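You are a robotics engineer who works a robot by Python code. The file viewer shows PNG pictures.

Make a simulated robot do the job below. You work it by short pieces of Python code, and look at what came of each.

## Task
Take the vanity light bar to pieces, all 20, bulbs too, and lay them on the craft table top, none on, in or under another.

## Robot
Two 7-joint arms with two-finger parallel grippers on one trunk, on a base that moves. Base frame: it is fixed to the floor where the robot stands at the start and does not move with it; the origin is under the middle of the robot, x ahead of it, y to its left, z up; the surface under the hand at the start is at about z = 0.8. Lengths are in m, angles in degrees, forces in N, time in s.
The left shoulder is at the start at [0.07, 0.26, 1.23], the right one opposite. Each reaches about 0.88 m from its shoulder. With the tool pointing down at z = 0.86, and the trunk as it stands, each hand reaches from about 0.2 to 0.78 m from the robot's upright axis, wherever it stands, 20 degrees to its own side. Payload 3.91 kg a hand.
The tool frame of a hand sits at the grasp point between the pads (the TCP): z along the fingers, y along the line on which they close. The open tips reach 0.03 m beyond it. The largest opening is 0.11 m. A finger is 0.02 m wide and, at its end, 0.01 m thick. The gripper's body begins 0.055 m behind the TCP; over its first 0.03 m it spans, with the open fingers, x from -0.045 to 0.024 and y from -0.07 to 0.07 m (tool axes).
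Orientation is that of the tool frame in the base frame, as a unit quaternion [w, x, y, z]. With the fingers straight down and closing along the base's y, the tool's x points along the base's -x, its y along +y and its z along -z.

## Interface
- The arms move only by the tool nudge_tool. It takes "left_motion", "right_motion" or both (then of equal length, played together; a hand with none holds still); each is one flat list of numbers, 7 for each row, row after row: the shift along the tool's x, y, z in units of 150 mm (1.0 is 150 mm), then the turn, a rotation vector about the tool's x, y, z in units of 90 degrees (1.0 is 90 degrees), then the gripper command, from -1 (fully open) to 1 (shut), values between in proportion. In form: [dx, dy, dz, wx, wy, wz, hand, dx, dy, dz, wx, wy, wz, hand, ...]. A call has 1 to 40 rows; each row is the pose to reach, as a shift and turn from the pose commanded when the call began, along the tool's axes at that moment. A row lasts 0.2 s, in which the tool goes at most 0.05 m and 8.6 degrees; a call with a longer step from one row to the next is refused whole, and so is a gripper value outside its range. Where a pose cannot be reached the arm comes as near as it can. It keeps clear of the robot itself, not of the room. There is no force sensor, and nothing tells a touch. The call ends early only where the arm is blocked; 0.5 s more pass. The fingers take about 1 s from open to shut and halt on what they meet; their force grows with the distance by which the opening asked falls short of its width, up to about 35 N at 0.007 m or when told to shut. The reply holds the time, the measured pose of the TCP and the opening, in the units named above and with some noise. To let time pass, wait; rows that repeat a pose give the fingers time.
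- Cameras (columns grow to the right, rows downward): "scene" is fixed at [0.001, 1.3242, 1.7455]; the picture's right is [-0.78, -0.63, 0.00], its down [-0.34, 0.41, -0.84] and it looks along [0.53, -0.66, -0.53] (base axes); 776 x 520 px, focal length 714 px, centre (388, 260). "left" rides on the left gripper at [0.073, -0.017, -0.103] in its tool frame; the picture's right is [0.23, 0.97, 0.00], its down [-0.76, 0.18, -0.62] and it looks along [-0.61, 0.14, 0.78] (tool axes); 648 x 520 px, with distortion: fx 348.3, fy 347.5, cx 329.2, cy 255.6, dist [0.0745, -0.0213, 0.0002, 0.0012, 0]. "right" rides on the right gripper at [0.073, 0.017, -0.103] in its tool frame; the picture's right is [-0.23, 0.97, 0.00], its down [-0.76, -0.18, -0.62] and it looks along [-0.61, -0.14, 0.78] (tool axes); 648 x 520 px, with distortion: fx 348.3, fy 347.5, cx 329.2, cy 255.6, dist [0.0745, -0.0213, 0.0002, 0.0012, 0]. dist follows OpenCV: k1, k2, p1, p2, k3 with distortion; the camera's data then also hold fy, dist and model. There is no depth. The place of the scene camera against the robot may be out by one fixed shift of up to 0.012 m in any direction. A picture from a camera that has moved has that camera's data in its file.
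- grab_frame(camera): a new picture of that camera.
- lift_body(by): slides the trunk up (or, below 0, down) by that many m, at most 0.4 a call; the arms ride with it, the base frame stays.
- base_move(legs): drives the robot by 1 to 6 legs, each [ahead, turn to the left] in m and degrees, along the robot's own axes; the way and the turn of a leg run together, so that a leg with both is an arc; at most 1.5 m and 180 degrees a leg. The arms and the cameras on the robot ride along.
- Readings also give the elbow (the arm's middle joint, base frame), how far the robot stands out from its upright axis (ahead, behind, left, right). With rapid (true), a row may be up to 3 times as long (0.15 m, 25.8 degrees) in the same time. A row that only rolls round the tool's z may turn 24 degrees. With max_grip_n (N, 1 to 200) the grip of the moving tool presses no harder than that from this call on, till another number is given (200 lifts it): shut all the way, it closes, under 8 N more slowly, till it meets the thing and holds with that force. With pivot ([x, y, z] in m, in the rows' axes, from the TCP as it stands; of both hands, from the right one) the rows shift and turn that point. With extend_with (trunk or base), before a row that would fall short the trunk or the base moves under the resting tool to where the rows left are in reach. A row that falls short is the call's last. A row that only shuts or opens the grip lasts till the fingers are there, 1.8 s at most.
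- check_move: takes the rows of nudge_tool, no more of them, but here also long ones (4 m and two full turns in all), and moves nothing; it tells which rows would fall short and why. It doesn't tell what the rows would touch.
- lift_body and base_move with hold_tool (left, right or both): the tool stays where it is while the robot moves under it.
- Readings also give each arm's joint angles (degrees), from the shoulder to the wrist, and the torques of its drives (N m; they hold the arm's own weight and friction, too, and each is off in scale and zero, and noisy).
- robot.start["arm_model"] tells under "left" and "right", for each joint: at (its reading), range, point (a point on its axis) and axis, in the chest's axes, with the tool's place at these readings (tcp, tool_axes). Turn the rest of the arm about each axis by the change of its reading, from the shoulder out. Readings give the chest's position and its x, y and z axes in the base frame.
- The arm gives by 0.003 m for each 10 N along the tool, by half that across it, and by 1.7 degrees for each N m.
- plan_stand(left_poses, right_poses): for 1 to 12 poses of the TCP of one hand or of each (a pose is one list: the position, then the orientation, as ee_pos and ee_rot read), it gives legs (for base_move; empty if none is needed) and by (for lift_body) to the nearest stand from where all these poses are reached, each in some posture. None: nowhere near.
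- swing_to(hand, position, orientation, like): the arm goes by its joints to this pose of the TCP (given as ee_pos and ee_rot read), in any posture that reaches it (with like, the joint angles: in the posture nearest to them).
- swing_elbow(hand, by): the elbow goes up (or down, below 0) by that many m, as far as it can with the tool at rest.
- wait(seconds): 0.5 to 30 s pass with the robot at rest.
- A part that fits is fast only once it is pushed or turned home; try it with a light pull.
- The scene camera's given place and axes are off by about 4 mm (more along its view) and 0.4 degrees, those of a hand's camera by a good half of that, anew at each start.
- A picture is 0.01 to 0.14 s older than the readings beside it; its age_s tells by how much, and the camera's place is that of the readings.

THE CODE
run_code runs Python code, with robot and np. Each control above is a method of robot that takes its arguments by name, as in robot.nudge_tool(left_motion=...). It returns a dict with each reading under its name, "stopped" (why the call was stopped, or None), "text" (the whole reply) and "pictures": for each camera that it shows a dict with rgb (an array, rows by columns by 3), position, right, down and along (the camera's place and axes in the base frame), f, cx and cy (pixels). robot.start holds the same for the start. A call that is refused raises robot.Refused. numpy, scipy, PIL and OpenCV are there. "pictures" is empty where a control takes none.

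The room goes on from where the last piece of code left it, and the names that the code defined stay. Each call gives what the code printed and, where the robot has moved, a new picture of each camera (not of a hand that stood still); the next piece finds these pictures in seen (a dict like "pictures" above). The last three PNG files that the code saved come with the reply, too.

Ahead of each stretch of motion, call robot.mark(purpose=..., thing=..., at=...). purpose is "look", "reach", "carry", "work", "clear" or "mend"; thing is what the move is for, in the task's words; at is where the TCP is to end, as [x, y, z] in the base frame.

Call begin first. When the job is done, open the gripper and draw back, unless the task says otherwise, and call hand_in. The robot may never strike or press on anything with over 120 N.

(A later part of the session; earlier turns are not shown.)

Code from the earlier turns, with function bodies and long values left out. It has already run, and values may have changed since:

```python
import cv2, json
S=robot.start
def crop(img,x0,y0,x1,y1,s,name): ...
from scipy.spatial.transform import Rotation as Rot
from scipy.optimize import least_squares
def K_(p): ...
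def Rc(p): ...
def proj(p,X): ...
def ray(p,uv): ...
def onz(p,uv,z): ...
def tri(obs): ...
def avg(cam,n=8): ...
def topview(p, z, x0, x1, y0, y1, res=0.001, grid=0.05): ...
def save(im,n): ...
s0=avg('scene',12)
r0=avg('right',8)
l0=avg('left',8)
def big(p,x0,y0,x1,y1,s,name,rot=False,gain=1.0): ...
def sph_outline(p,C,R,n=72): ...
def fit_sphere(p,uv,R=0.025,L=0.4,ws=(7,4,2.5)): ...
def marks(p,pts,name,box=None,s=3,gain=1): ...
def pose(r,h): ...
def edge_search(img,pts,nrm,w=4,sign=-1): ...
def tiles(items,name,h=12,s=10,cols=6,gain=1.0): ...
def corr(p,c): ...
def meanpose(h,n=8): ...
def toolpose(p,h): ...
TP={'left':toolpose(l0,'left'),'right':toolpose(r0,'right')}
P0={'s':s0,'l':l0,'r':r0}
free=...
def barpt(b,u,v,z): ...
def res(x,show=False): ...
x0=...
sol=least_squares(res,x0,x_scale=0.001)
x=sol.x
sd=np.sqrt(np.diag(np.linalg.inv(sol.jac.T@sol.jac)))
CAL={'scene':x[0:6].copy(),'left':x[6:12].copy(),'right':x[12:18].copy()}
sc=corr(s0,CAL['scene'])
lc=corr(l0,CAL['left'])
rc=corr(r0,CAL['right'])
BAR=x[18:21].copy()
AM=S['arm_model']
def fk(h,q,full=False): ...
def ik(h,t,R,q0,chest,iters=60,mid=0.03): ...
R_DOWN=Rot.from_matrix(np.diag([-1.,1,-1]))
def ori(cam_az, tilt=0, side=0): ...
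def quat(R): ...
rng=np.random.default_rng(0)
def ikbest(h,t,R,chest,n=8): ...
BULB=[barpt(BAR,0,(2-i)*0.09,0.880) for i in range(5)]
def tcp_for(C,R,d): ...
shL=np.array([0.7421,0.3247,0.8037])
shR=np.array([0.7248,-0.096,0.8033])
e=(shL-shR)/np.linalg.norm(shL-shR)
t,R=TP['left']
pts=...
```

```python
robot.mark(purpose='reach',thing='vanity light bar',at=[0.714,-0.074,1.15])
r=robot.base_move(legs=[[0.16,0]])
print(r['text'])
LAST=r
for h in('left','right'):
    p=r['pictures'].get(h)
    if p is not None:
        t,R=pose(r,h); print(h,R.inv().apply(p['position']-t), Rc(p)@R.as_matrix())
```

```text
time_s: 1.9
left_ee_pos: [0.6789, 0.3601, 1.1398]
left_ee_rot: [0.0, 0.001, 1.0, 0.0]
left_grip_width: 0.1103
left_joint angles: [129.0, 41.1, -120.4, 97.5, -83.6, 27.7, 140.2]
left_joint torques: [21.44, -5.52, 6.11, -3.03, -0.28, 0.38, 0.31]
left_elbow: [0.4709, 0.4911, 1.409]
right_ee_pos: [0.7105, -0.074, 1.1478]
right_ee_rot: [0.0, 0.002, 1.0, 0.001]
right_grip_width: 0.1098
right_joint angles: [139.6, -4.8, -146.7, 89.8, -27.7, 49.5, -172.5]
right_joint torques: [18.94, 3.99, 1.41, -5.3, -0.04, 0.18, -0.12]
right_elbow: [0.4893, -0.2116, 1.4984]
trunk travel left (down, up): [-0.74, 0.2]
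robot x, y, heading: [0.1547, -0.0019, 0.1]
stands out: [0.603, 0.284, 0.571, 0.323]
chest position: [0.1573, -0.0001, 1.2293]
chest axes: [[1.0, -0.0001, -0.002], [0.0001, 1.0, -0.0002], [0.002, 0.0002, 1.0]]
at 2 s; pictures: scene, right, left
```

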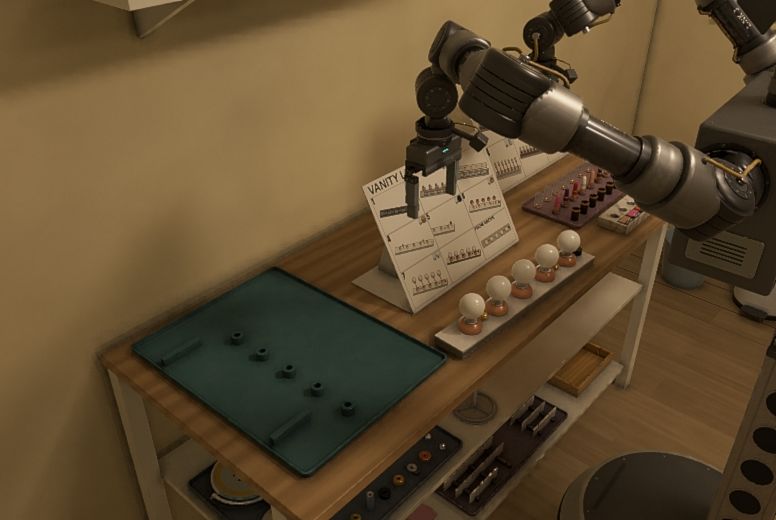

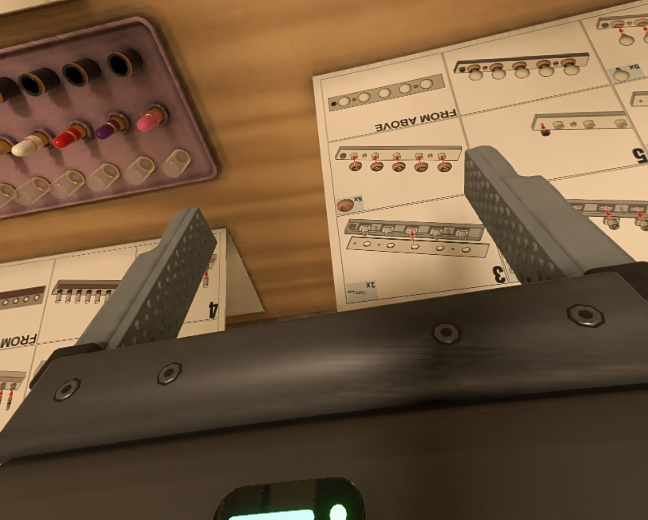

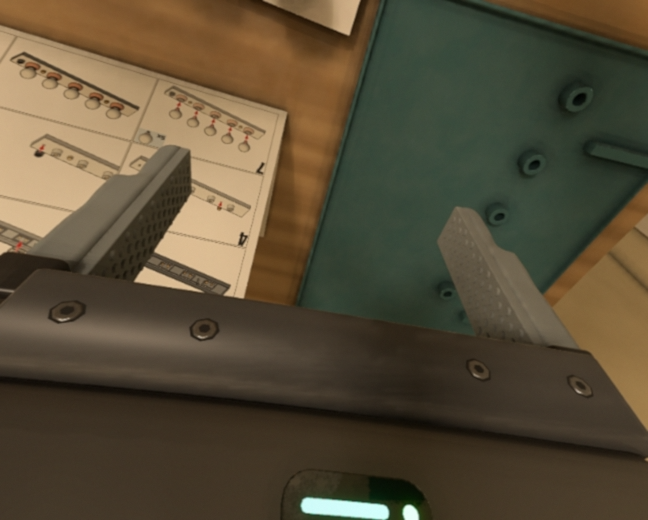

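```python
r1=avg('right',8); l1=avg('left',8); s1=avg('scene',8)
for h,p in(('left',l1),('right',r1)):
    t,R=pose(LAST,h); print(h,R.inv().apply(p['position']-t), toolpose(p,h)[0], t)
rc1=corr(r1,CAL['right']); lc1=corr(l1,CAL['left'])
def sheetview(p,s=3.4):
    up=np.array([0.8932,0.3182,1.0653])-shL; up/=np.linalg.norm(up); ex=(shR-shL)/np.linalg.norm(shR-shL)
    a=np.arange(0,0.425,0.001/s); b=np.arange(0.302,0,-0.001/s); A,B=np.meshgrid(a,b)
    P=shL+A.reshape(-1,1)*ex+B.reshape(-1,1)*up; uv=proj(p,P).astype(np.float32)
    return cv2.remap(p['rgb'],uv[:,0].reshape(A.shape),uv[:,1].reshape(A.shape),cv2.INTER_LANCZOS4)
save(sheetview(rc1),'a.png'); save(sheetview(lc1),'b.png')
im1=topview(rc,0.801,0.45,1.0,-0.4,0.0,0.0006,0.05); im2=topview(rc1,0.801,0.45,1.0,-0.4,0.0,0.0006,0.05)
save(np.hstack([im1,im2]),'c.png')
```

```text
left [ 0.0733 -0.0175 -0.1038] [0.6792 0.3615 1.1421] [0.6789 0.3601 1.1398]
right [ 0.0723  0.0173 -0.1037] [ 0.7117 -0.0733  1.1476] [ 0.7105 -0.074   1.1478]
at 2 s; pictures: a.png, b.png, c.png
```

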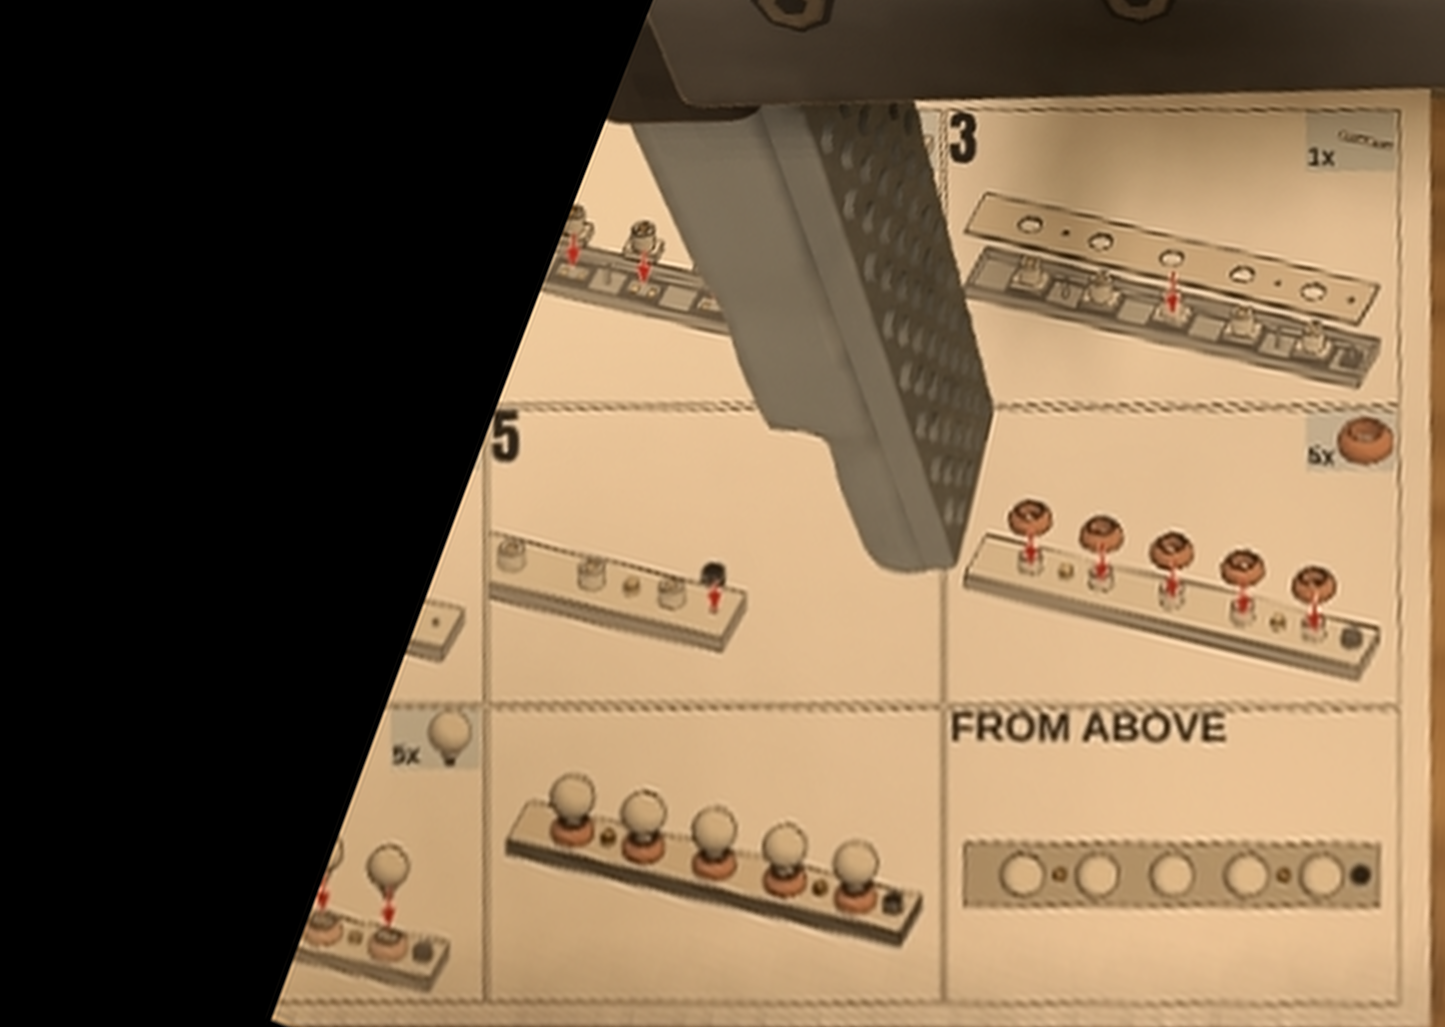

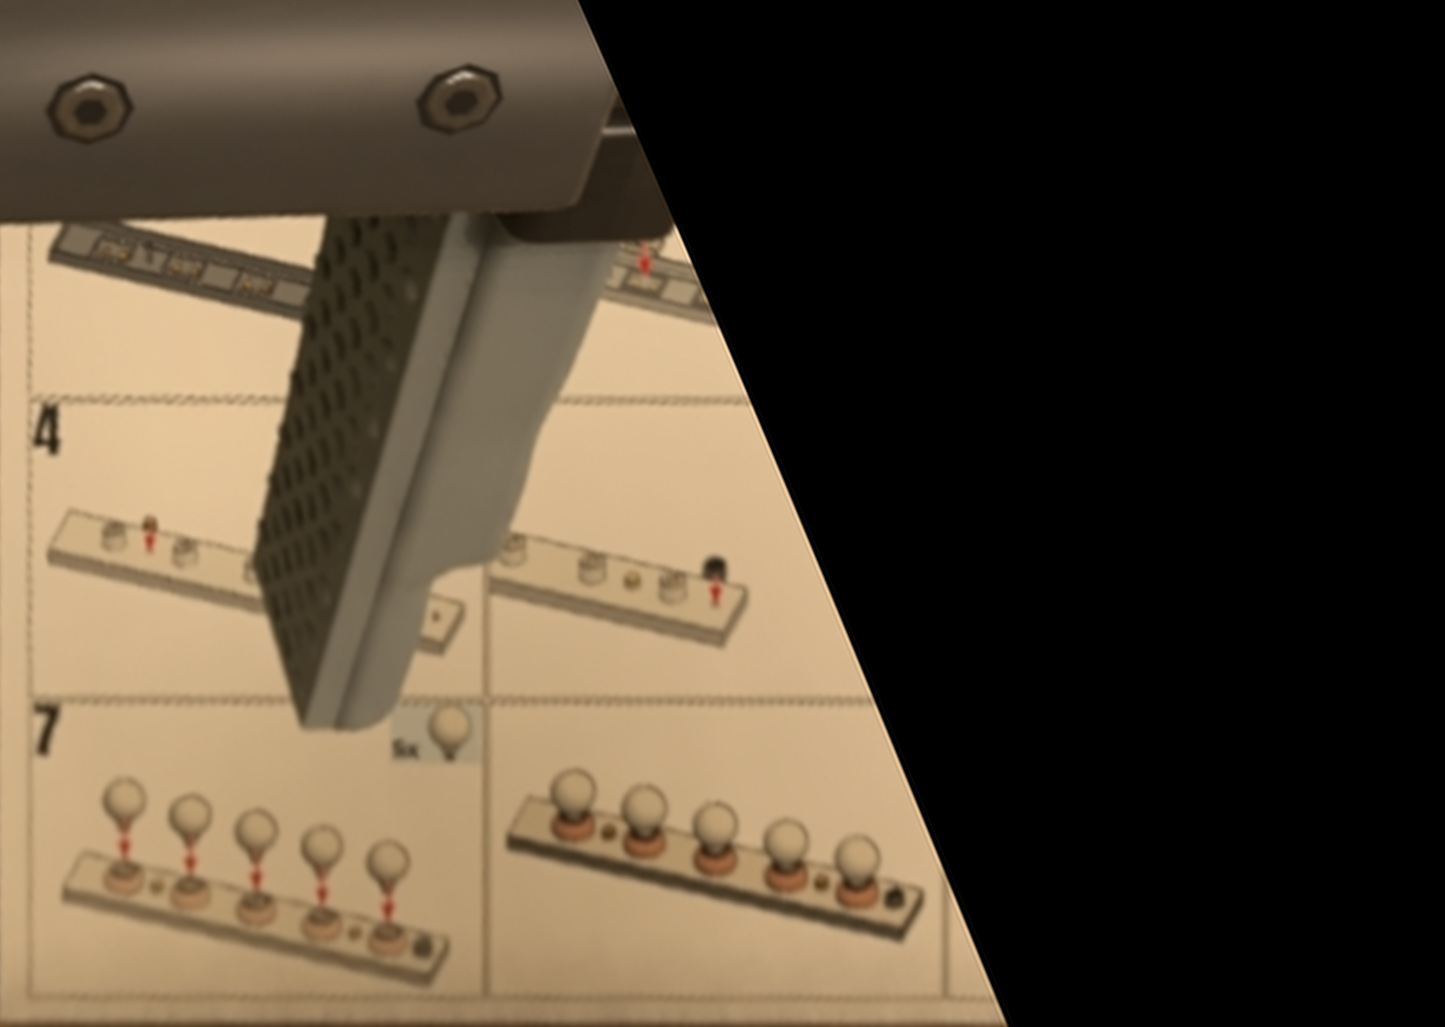

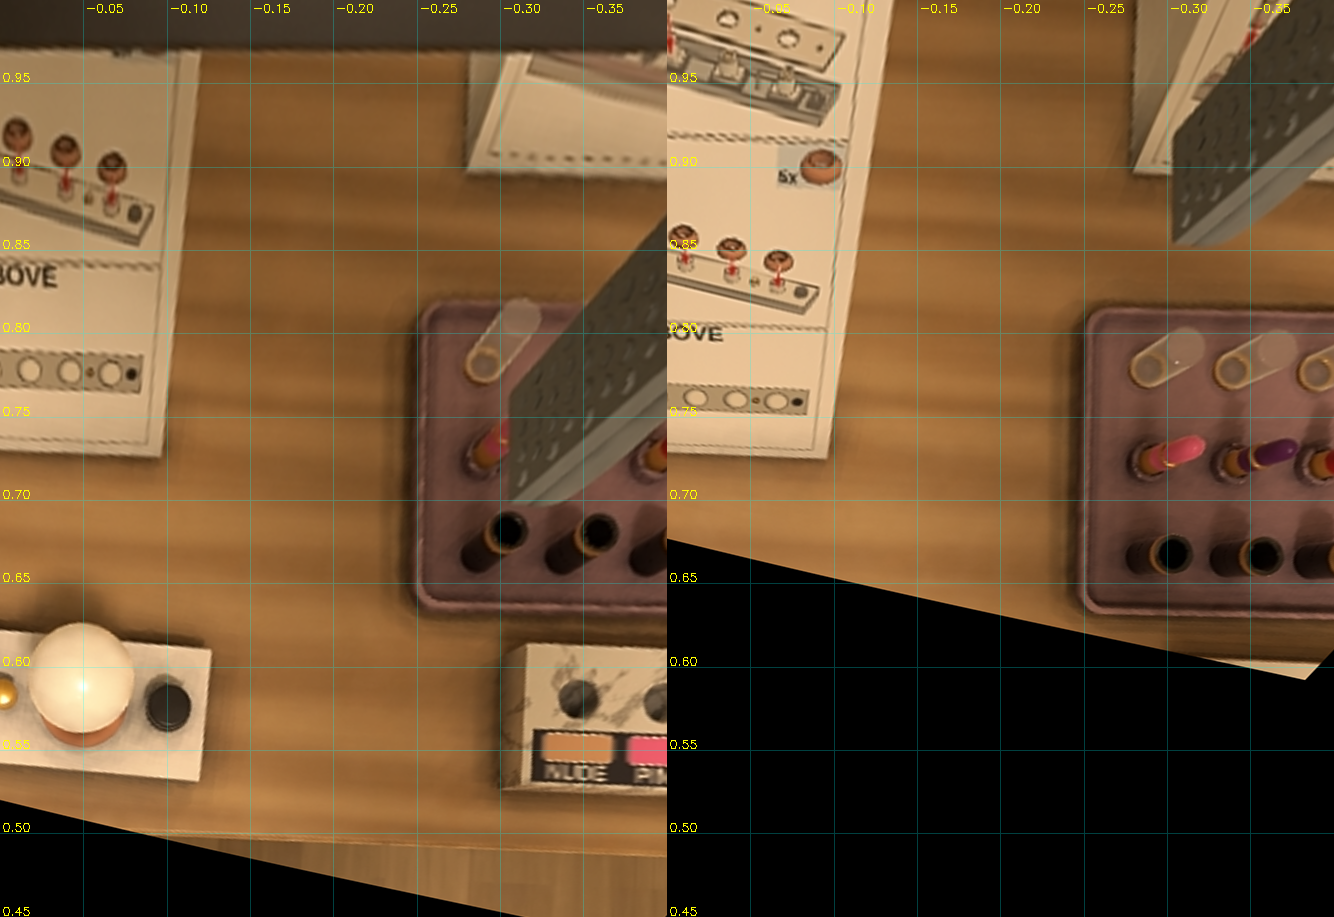

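```python
ZT=0.801
NOM={'left':np.array([0.0733,-0.0173,-0.103]),'right':np.array([0.073,0.017,-0.1035])}
TRUE={}
for h,p in(('left',lc),('right',rc)):
    t,R=TP[h]; TRUE[h]=(R.inv().apply(p['position']-t),Rc(p)@R.as_matrix()); print(h,TRUE[h][0])
def camat(p,h,t,R):
    q=dict(p); q['position']=t+R.apply(TRUE[h][0]); q['right'],q['down'],q['along']=TRUE[h][1]@R.as_matrix().T; return q
# state: x,y,z,az,tilt,side,width
ST={'right':np.array([0.7107,-0.0738,1.1477,180-0.2,0,0,0.11]),'left':np.array([0.6792,0.3606,1.140,180-0.1,0,0,0.11])}
def spose(s): return np.array(s[:3]),ori(s[3],s[4],s[5])
CMD={h:spose(ST[h]) for h in ST}
def W(p,az,tilt=0,w=None,v=0.2,side=0,om=38): return dict(s=np.r_[p,az,tilt,side,np.nan if w is None else w],v=v,om=om)
def path(h,wps,smooth=0.3):
    s=ST[h].copy(); T=[0];Sx=[s.copy()]
    for w in wps:
        if 'hold' in w: T.append(T[-1]+w['hold']); Sx.append(Sx[-1].copy()); continue
        n=w['s'].copy()
        if np.isnan(n[6]): n[6]=Sx[-1][6]
        d=n-Sx[-1]; dt=max(np.linalg.norm(d[:3])/w['v'],np.linalg.norm(d[3:6])/w['om'],0.1)
        T.append(T[-1]+dt); Sx.append(n)
    T=np.array(T); Sx=np.array(Sx); n=int(np.ceil((T[-1]+smooth)/0.2-1e-6)); T=T*(n*0.2-smooth)/T[-1]
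    out=[]
    for k in range(1,n+1):
        tt=k*0.2-np.linspace(0,smooth,13); out.append([np.interp(tt,T,Sx[:,j]).mean() for j in range(7)])
    return np.array(out)
def rows(h,P):
    t0,R0=CMD[h]; out=[]
    for s in P:
        t,R=spose(s); out+=list(R0.inv().apply(t-t0)/0.15)+list((R0.inv()*R).as_rotvec()/(np.pi/2))+[float(np.clip(1-2*s[6]/0.11,-1,1))]
    return [float(v) for v in out]
def report(r,hs=('left','right')):
    for h in hs:
        t,R=pose(r,h); e=np.degrees((R*CMD[h][1].inv()).as_rotvec())
        print(h,'at',t,'err mm',np.round((t-CMD[h][0])*1000,1),'deg',np.round(e,1),'w',r[h+'_grip_width'],'q',np.round(r[h+'_joint angles']),'tq',r[h+'_joint torques'],'elb',np.round(r[h+'_elbow'],2))
    print('t',r['time_s'],'chest',r['chest position'],'stopped',r['stopped'])
def chk(**kw):
    P={h:path(h,w) for h,w in kw.items()}; n=max(len(p) for p in P.values())
    P={h:np.vstack([p]+[p[-1:]]*(n-len(p))) for h,p in P.items()}
    c=robot.check_move(**{h+'_motion':rows(h,p) for h,p in P.items()}); print(n,'rows',{k:v for k,v in c.items() if k!='pictures'}); return c
def play(P,**opt):
    global LAST
    n=max(len(p) for p in P.values())
    P={h:np.vstack([p]+[p[-1:]]*(n-len(p))) for h,p in P.items()}
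    r=robot.nudge_tool(**{h+'_motion':rows(h,p) for h,p in P.items()},**opt); LAST=r
    for h,p in P.items(): ST[h]=p[-1].copy(); CMD[h]=spose(p[-1])
    report(r,list(P))
    if r['stopped'] or any(np.linalg.norm(pose(r,h)[0]-CMD[h][0])>0.012 for h in P): print(r['text']); raise RuntimeError('short')
    return r
def go(left=None,right=None,smooth=0.3,**opt):
    return play({h:path(h,w,smooth) for h,w in(('left',left),('right',right)) if w},**opt)
R4=ori(55,68); pre=tcp_for(BULB[4],R4,0.085)+[0,0,0.008]
wp=[W(pre+[0.01,-0.02,0.09],85,52,0.085),W(pre,55,68,0.072)]
print(pre); c=chk(right=wp)
```

```text
left [ 0.0728 -0.0153 -0.103 ]
right [ 0.0723  0.0167 -0.1021]
[ 0.5282 -0.114   0.9198]
21 rows {'stopped': None, 'text': 'every row is in reach', 'every row is in reach': ''}
at 2 s; pictures: scene
```

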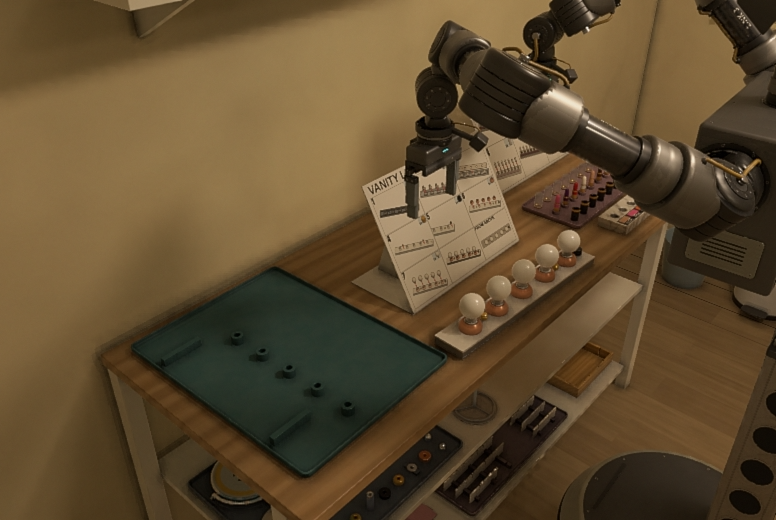

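```python
robot.mark(purpose='reach',thing='bulb',at=list(tcp_for(BULB[4],R4,0.012)))
r=go(right=wp)
def cam(h,n=4,useread=True):
    p=avg(h,n); t,R=CMD[h]
    tr,Rr=pose(LAST,h); tc=p['position']-Rr.apply(NOM[h])
    print('  offs mm: reading',np.round((tr-t)*1000,1),'cam',np.round((tc-t)*1000,1))
    return camat(p,h,(tr+tc+t)/3 if useread else t,Rr)
p=cam('right'); t,R=CMD['right']
for i in(4,3,2):
    f=fit_sphere(p,proj(p,BULB[i])[0],R=0.0263,L=np.linalg.norm(BULB[i]-p['position'])); print(i,f[0],np.round((f[0]-BULB[i])*1000,1),f[3:],R.inv().apply(f[0]-t))
```

```text
right at [ 0.5273 -0.1145  0.921 ] err mm [-0.9 -0.5  1.2] deg [-0.1  0.2 -0.1] w 0.0721 q [  57.   54. -119.  138.   31.  -30. -140.] tq [10.27, 3.4, 4.1, 7.03, 1.34, 0.84, -0.14] elb [ 0.42 -0.55  1.08]
t 6.5 chest [0.1549, 0.0006, 1.2288] stopped None
  offs mm: reading [-0.9 -0.5  1.2] cam [-0.6 -0.6  0.8]
4 [ 0.5729 -0.0487  0.8788] [-0.5  0.7 -1.2] (np.int64(57), np.float64(0.07894506010833241)) [-0.0085 -0.0008  0.0887]
3 [0.5817 0.0415 0.8786] [ 0.   1.3 -1.4] (np.int64(53), np.float64(0.06289368746413876)) [ 0.021  -0.0453  0.162 ]
2 [0.5902 0.131  0.8787] [ 0.3  1.2 -1.3] (np.int64(50), np.float64(0.086376322955517)) [ 0.0503 -0.0897  0.2345]
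at 6 s; pictures: scene, right
```

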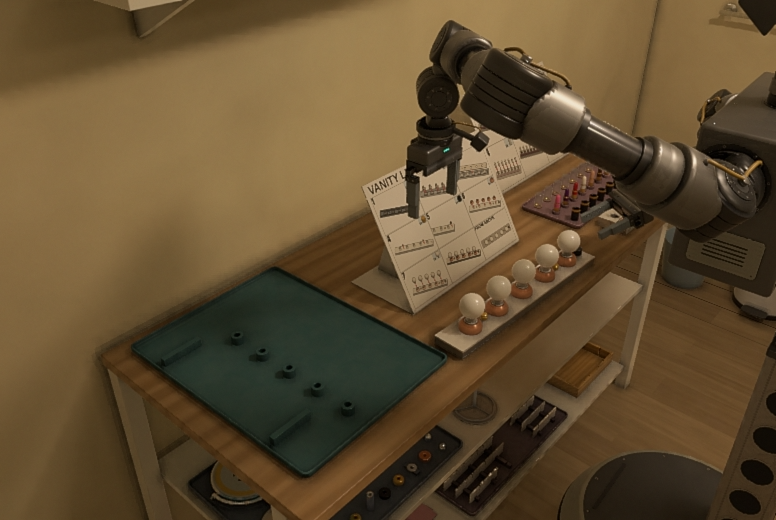

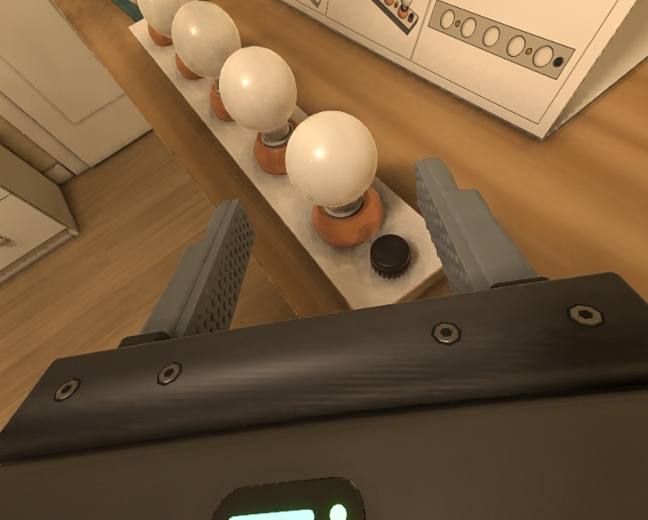

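```python
BULB=[b+[0,0.0009,-0.001] for b in BULB]
g=tcp_for(BULB[4],R4,0.012)
robot.mark(purpose='reach',thing='bulb',at=list(g))
r=go(right=[W(g,55,68,0.068,v=0.1)])
def grip(h,w,**opt):
    s=ST[h].copy(); s[6]=w; return play({h:np.array([s])},**opt)
r=grip('right',0,max_grip_n=15)
pa=cam('right'); sa=avg('scene',4)
robot.mark(purpose='work',thing='bulb',at=list(g+[0,0,0.005]))
r=go(right=[W(g+[0,0,0.005],55,68,0,v=0.012)])
pb=cam('right'); sb_=avg('scene',4)
def pair(a,b,box,s,name,gain=1.0):
    x0,y0,x1,y1=box
    save(np.hstack([cv2.resize(np.clip(q['rgb'][y0:y1,x0:x1]*gain,0,255).astype(np.uint8),None,fx=s,fy=s,interpolation=cv2.INTER_CUBIC) for q in(a,b)]),name)
pair(sa,sb_,(510,200,620,300),7,'a.png',1.5); pair(pa,pb,(200,60,480,330),2.7,'b.png')
```

```text
right at [ 0.5651 -0.058   0.884 ] err mm [-1.9 -0.3  0.5] deg [0.  0.3 0.1] w 0.0692 q [  56.   42. -116.  127.   30.  -32. -135.] tq [12.6, 2.02, 4.77, 6.67, 1.42, 0.63, -0.14] elb [ 0.47 -0.49  1.05]
t 8.1 chest [0.1555, 0.0008, 1.2299] stopped None
right at [ 0.5645 -0.0588  0.8847] err mm [-2.5 -1.1  1.2] deg [0.2 0.2 0.1] w 0.0507 q [  56.   42. -116.  127.   30.  -32. -135.] tq [13.48, 2.67, 4.49, 6.51, 1.22, 0.74, -0.05] elb [ 0.47 -0.49  1.05]
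t 9.7 chest [0.1556, 0.001, 1.2299] stopped None
  offs mm: reading [-2.5 -1.1  1.2] cam [-2.7  0.2  1.6]
right at [ 0.5658 -0.0572  0.8857] err mm [-1.2  0.5 -2.8] deg [-0.   0.7  0.1] w 0.0507 q [  56.   42. -116.  127.   29.  -32. -134.] tq [17.33, 2.41, 8.16, 9.03, 3.41, 1.72, -0.28] elb [ 0.47 -0.49  1.05]
t 10.7 chest [0.1564, 0.0011, 1.2293] stopped None
  offs mm: reading [-1.2  0.5 -2.8] cam [-1.5 -1.  -1.7]
at 11 s; pictures: scene, right, a.png, b.png
```

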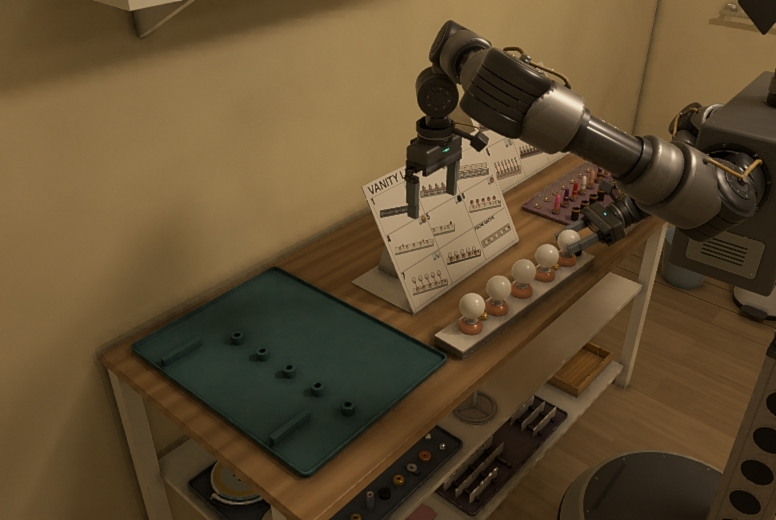

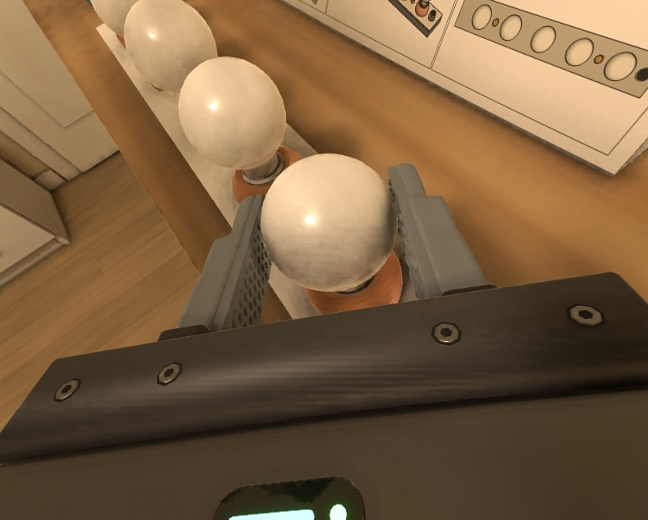

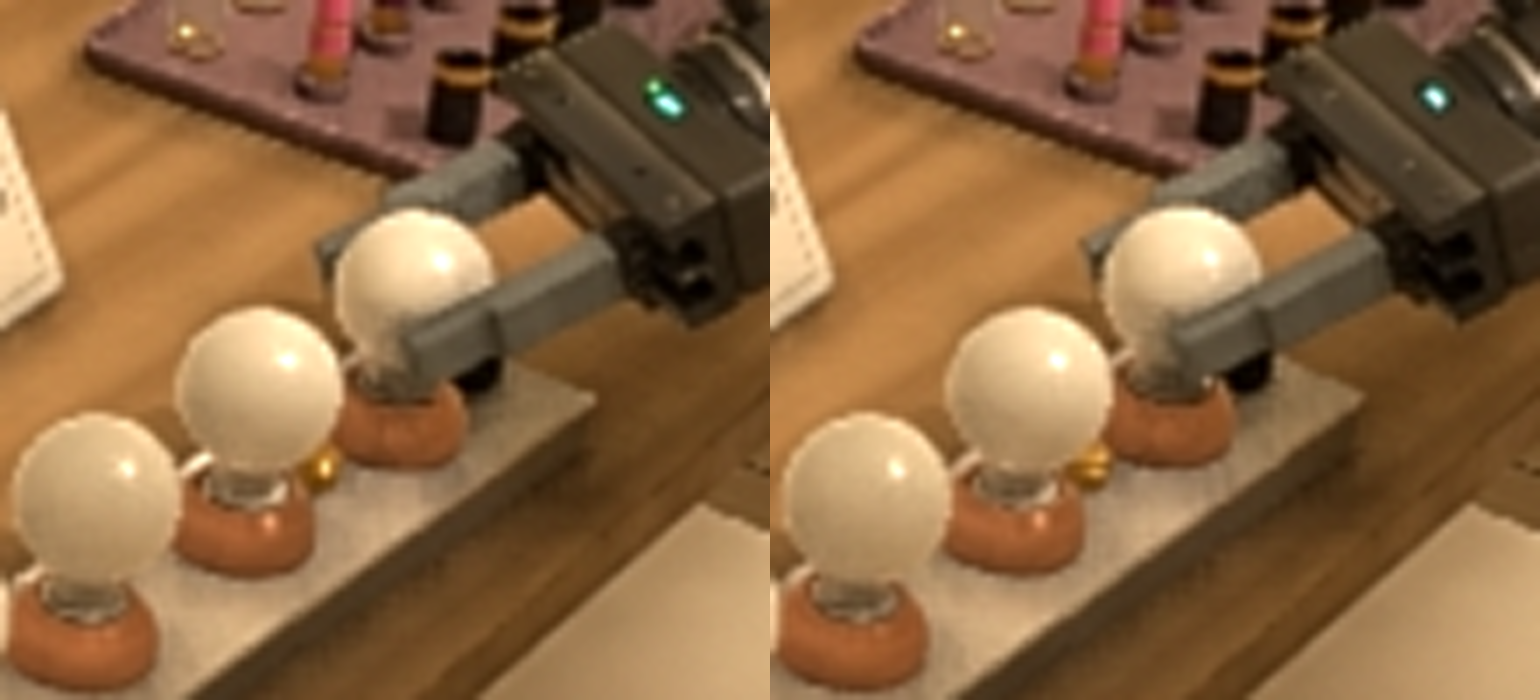

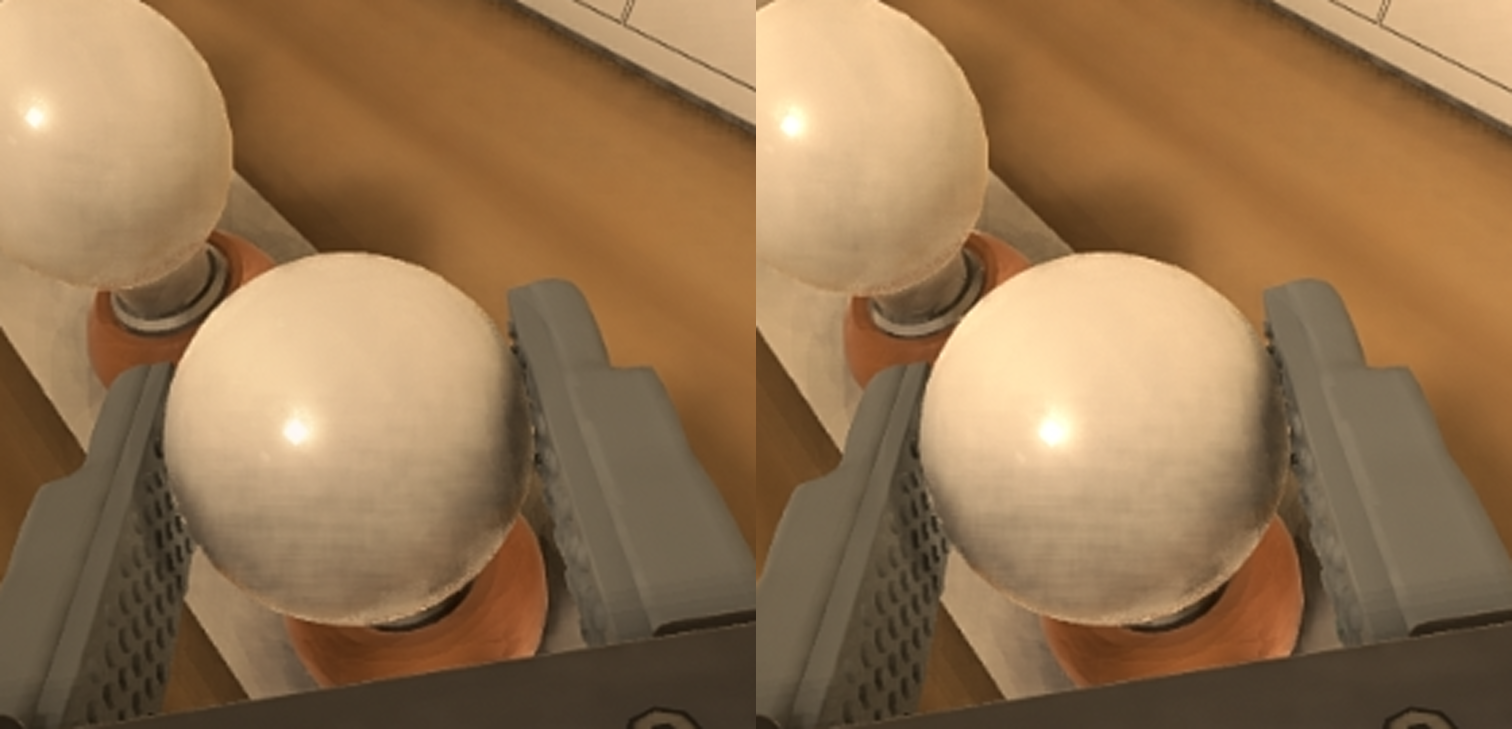

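```python
def wrench(h,q,dtau,forceonly=True):
    p,Rr,pts,axs=fk(h,q,True); J=np.vstack([np.cross(axs,p-pts).T,axs.T]); w=1/np.array([0.8,0.6,0.5,0.4,0.15,0.12,0.1])
    A=J[:3].T if forceonly else J.T
    F=np.linalg.lstsq(A*w[:,None],np.array(dtau)*w,rcond=None)[0]; return F, np.array(dtau)-A@F
q=LAST['right_joint angles']; d=np.array(LAST['right_joint torques'])-[13.48, 2.67, 4.49, 6.51, 1.22, 0.74, -0.05]
print(wrench('right',q,d)); print(wrench('right',q,d,False))
def shift(a,b,box):
    x0,y0,x1,y1=box; A=cv2.cvtColor(a['rgb'],cv2.COLOR_RGB2GRAY).astype(np.float32); B=cv2.cvtColor(b['rgb'],cv2.COLOR_RGB2GRAY).astype(np.float32)
    M=np.float32([[1,0,x0],[0,1,y0]]); c,M=cv2.findTransformECC(A[y0:y1,x0:x1],B,M,cv2.MOTION_TRANSLATION,(3,100,1e-6),None,1); return np.round([M[0,2]-x0,M[1,2]-y0,c],2)
for nm,b in[('bulb3',(532,241,558,268)),('bulb2',(510,257,537,285)),('bulb0',(457,290,486,320)),('cornerR',(582,254,598,268)),('sheet',(400,230,440,290))]: print(nm,shift(sa,sb_,b),shift(s1,sb_,b))
for nm,b in[('bulb3',(175,55,290,150)),('sheet',(460,5,640,90)),('floor',(10,150,110,260))]: print(nm,shift(pa,pb,b))
for P_ in(pa,pb):
    for i in(4,3):
        f=fit_sphere(P_,proj(P_,BULB[i])[0],R=0.026,L=np.linalg.norm(BULB[i]-P_['position'])); c=Rc(P_)@(f[0]-P_['position']); print(i,f[0],TRUE['right'][0]+TRUE['right'][1].T@c,f[3:])
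```

```text
(array([ 1.1381, -2.465 , 11.2538]), array([-0.353 , -0.3529, -0.4633,  0.0443,  0.1165, -0.0196, -0.2293]))
(array([-1.7842, -1.346 ,  9.6313,  0.2723, -0.9044, -0.8351]), array([ 0.2922, -0.059 , -0.1796, -0.0009,  0.0119, -0.0002,  0.0006]))
bulb3 [-0.04 -0.05  0.98] [-0.05  0.09  0.96]
bulb2 [-0.01 -0.05  0.99] [-0.03 -0.08  0.98]
bulb0 [-0.01 -0.02  1.  ] [ 0.   -0.03  1.  ]
cornerR [-0.24 -0.28  0.99] [ 0.15 -0.12  0.98]
sheet [-0.  0.  1.] [-0.   -0.01  1.  ]
bulb3 [0.28 3.06 0.99]
sheet [-0.37  0.61  0.98]
floor [ 1.42 -0.97  0.99]
4 [ 0.5709 -0.0498  0.8804] [ 0.     -0.      0.0107] (np.int64(49), np.float64(0.11235299771624913))
3 [0.5806 0.0388 0.8804] [ 0.0289 -0.0427  0.0834] (np.int64(47), np.float64(0.0796620601284131))
4 [ 0.5718 -0.0496  0.8829] [-0.     -0.      0.0108] (np.int64(51), np.float64(0.11592884368683422))
3 [0.5809 0.0387 0.8812] [ 0.0277 -0.0431  0.0834] (np.int64(49), np.float64(0.0986846702478011))
at 11 s; pictures: none, as the robot has not moved
```

```python
tq0=np.array([13.48, 2.67, 4.49, 6.51, 1.22, 0.74, -0.05])
r=go(right=[W(g+[0,0,0.008],55,68,0,v=0.012)])
print(wrench('right',r['right_joint angles'],np.array(r['right_joint torques'])-tq0))
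pc=cam('right'); sc_=avg('scene',4)
for nm,b in[('bulb4',(556,228,582,243)),('bulb3',(532,241,558,268)),('bulb2',(510,257,537,285)),('bulb0',(457,290,486,320)),('cornerR',(582,254,598,268))]: print(nm,shift(sa,sc_,b))
pair(sa,sc_,(510,200,620,300),7,'a.png',1.5); pair(pa,pc,(200,60,480,330),2.7,'b.png')
```

```text
right at [ 0.5669 -0.0576  0.8928] err mm [-0.1  0.1  1.3] deg [0.  0.4 0.3] w 0.0507 q [  57.   42. -116.  128.   29.  -33. -134.] tq [13.85, 2.09, 5.47, 7.5, 1.88, 0.95, -0.14] elb [ 0.47 -0.49  1.05]
t 11.7 chest [0.1564, -0.0, 1.2309] stopped None
(array([ 0.2213, -0.5456,  3.1163]), array([-0.7655, -0.5281, -0.152 ,  0.2559,  0.1071, -0.0886, -0.0898]))
  offs mm: reading [-0.1  0.1  1.3] cam [-1.4  0.1  0.9]
bulb4 [-0.49 -3.19  0.98]
bulb3 [-0.6  -0.53  0.91]
bulb2 [-0.35 -0.65  0.9 ]
bulb0 [-0.14 -0.07  0.98]
cornerR [-0.22 -3.49  0.95]
at 12 s; pictures: scene, right, a.png, b.png
```

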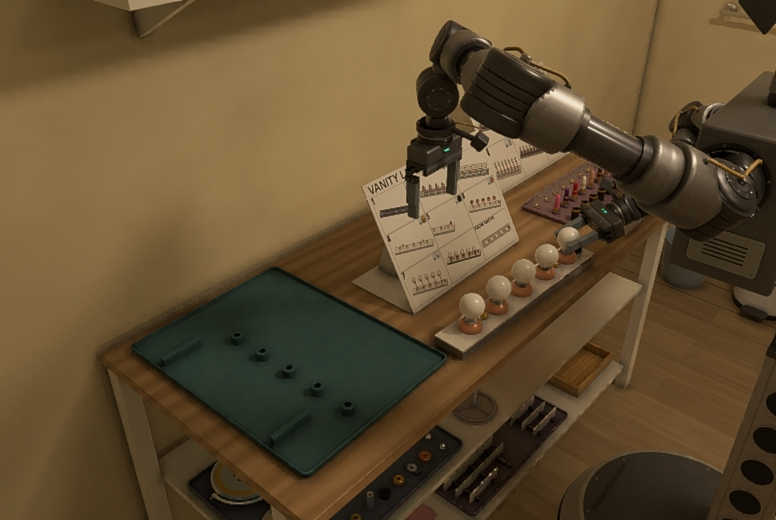

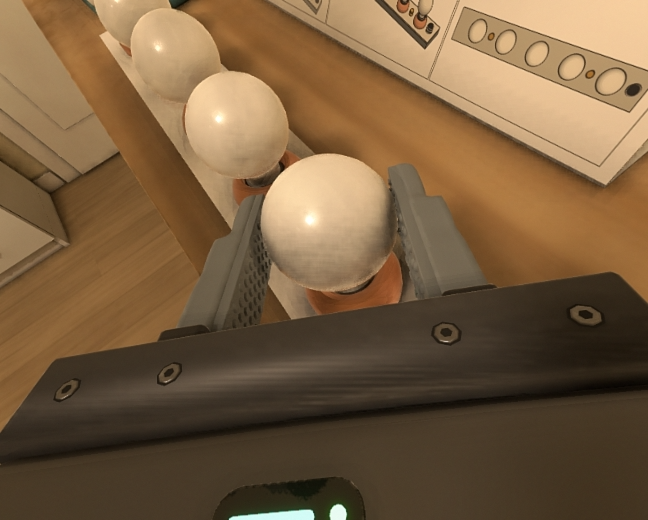

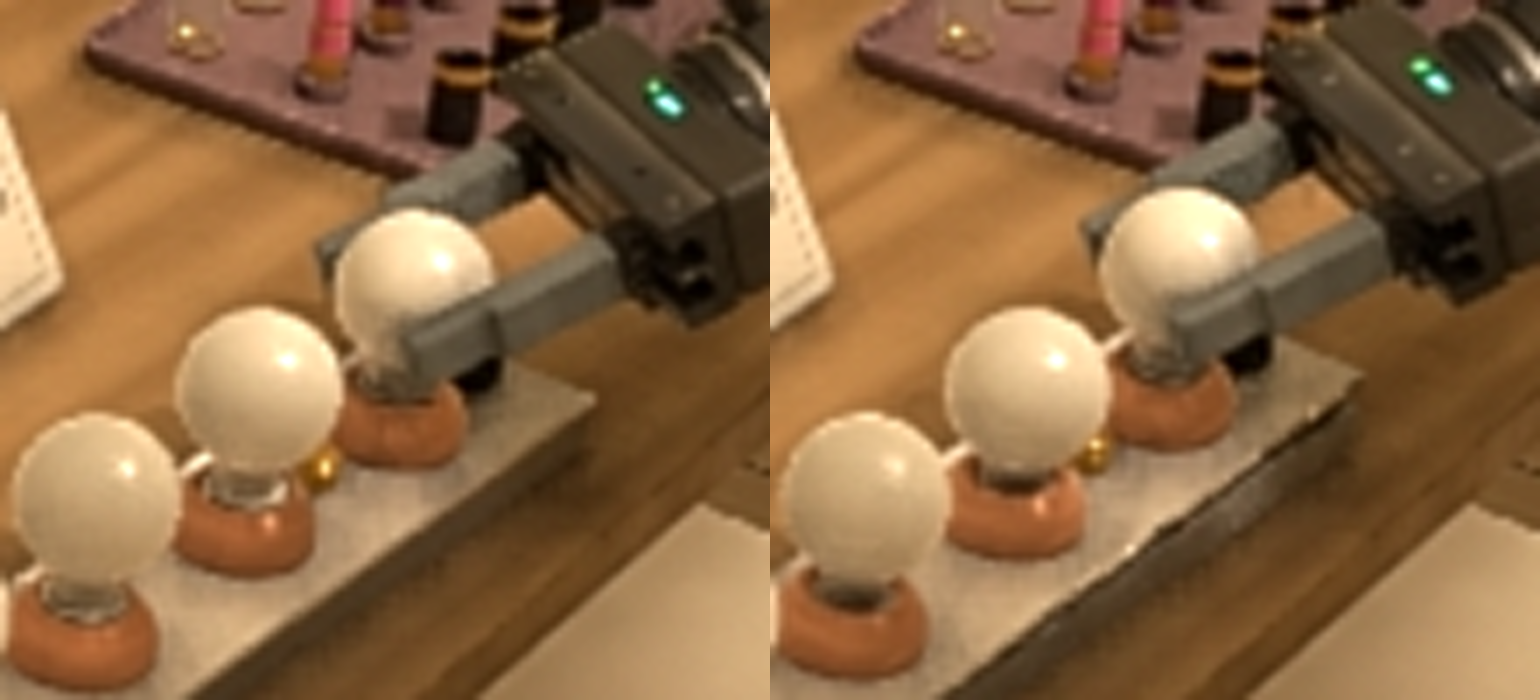

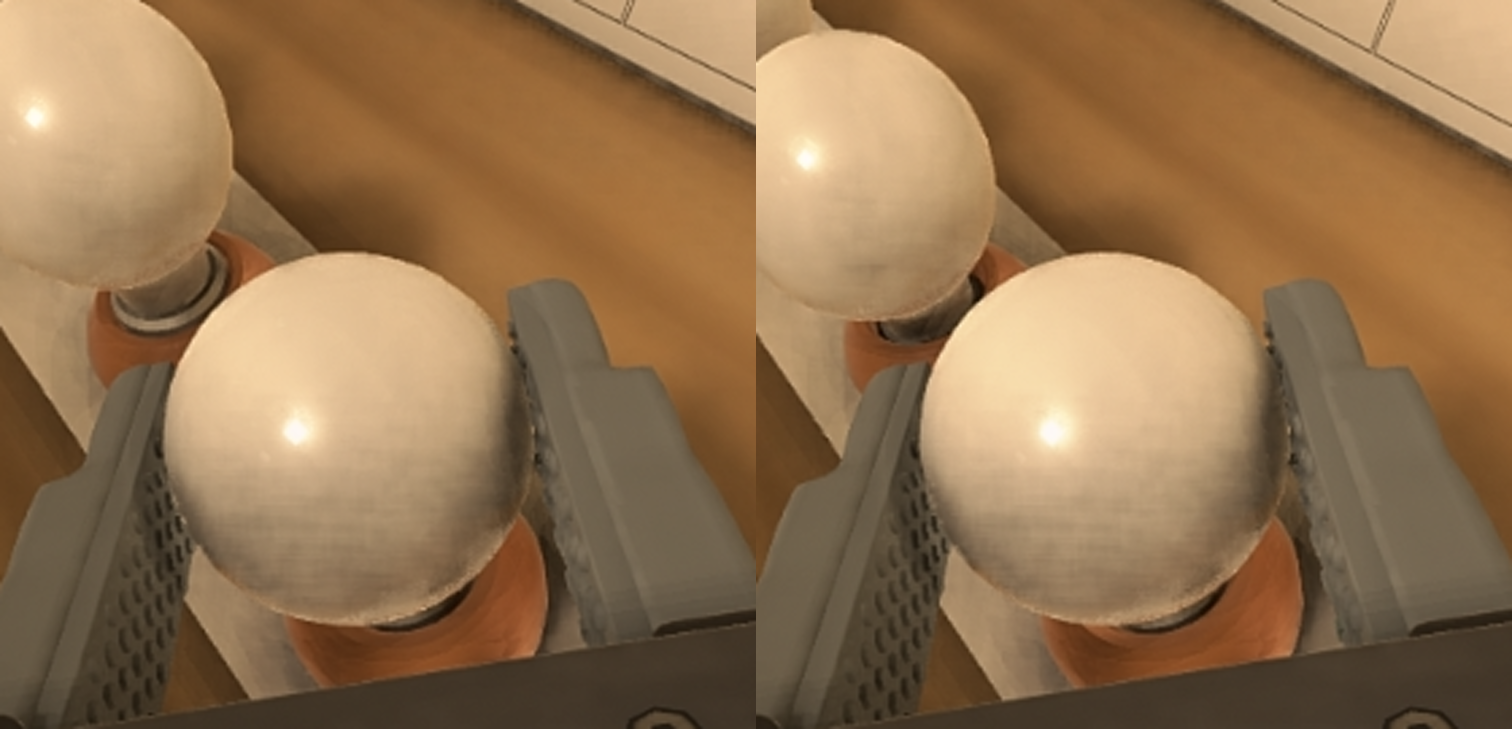

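```python
robot.mark(purpose='mend',thing='socket and cover',at=list(g+[0,0,-0.003]))
r=go(right=[W(g+[-0.0005,0,-0.003],55,68,0,v=0.015)])
print(wrench('right',r['right_joint angles'],np.array(r['right_joint torques'])-tq0))
pd=cam('right'); sd_=avg('scene',6)
for nm,b in[('bulb4',(556,228,582,243)),('bulb3',(532,241,558,268)),('bulb2',(510,257,537,285)),('bulb0',(457,290,486,320)),('cornerR',(582,254,598,268))]: print(nm,shift(sa,sd_,b))
pair(sa,sd_,(510,200,620,300),7,'a.png',1.5); pair(pa,pd,(200,60,480,330),2.7,'b.png')
```

```text
right at [ 0.5665 -0.0578  0.8852] err mm [-0.  -0.1  4.7] deg [ 0.3 -0.1  0. ] w 0.0507 q [  55.   42. -116.  126.   30.  -31. -135.] tq [10.6, 2.83, 2.34, 4.62, -0.01, -0.23, -0.19] elb [ 0.46 -0.49  1.05]
t 13.2 chest [0.1545, -0.0005, 1.2314] stopped None
(array([ 0.4249,  1.2193, -7.8187]), array([-0.3637, -0.2289,  0.3776,  0.306 , -0.0182, -0.0967, -0.1404]))
  offs mm: reading [-0.  -0.1  4.7] cam [-2.   0.4  4.1]
bulb4 [-0.54 -0.03  0.99]
bulb3 [-0.2  -0.04  0.98]
bulb2 [-0.08 -0.11  0.98]
bulb0 [-0.06 -0.    0.99]
cornerR [-0.31 -0.14  0.99]
at 13 s; pictures: scene, right, a.png, b.png
```

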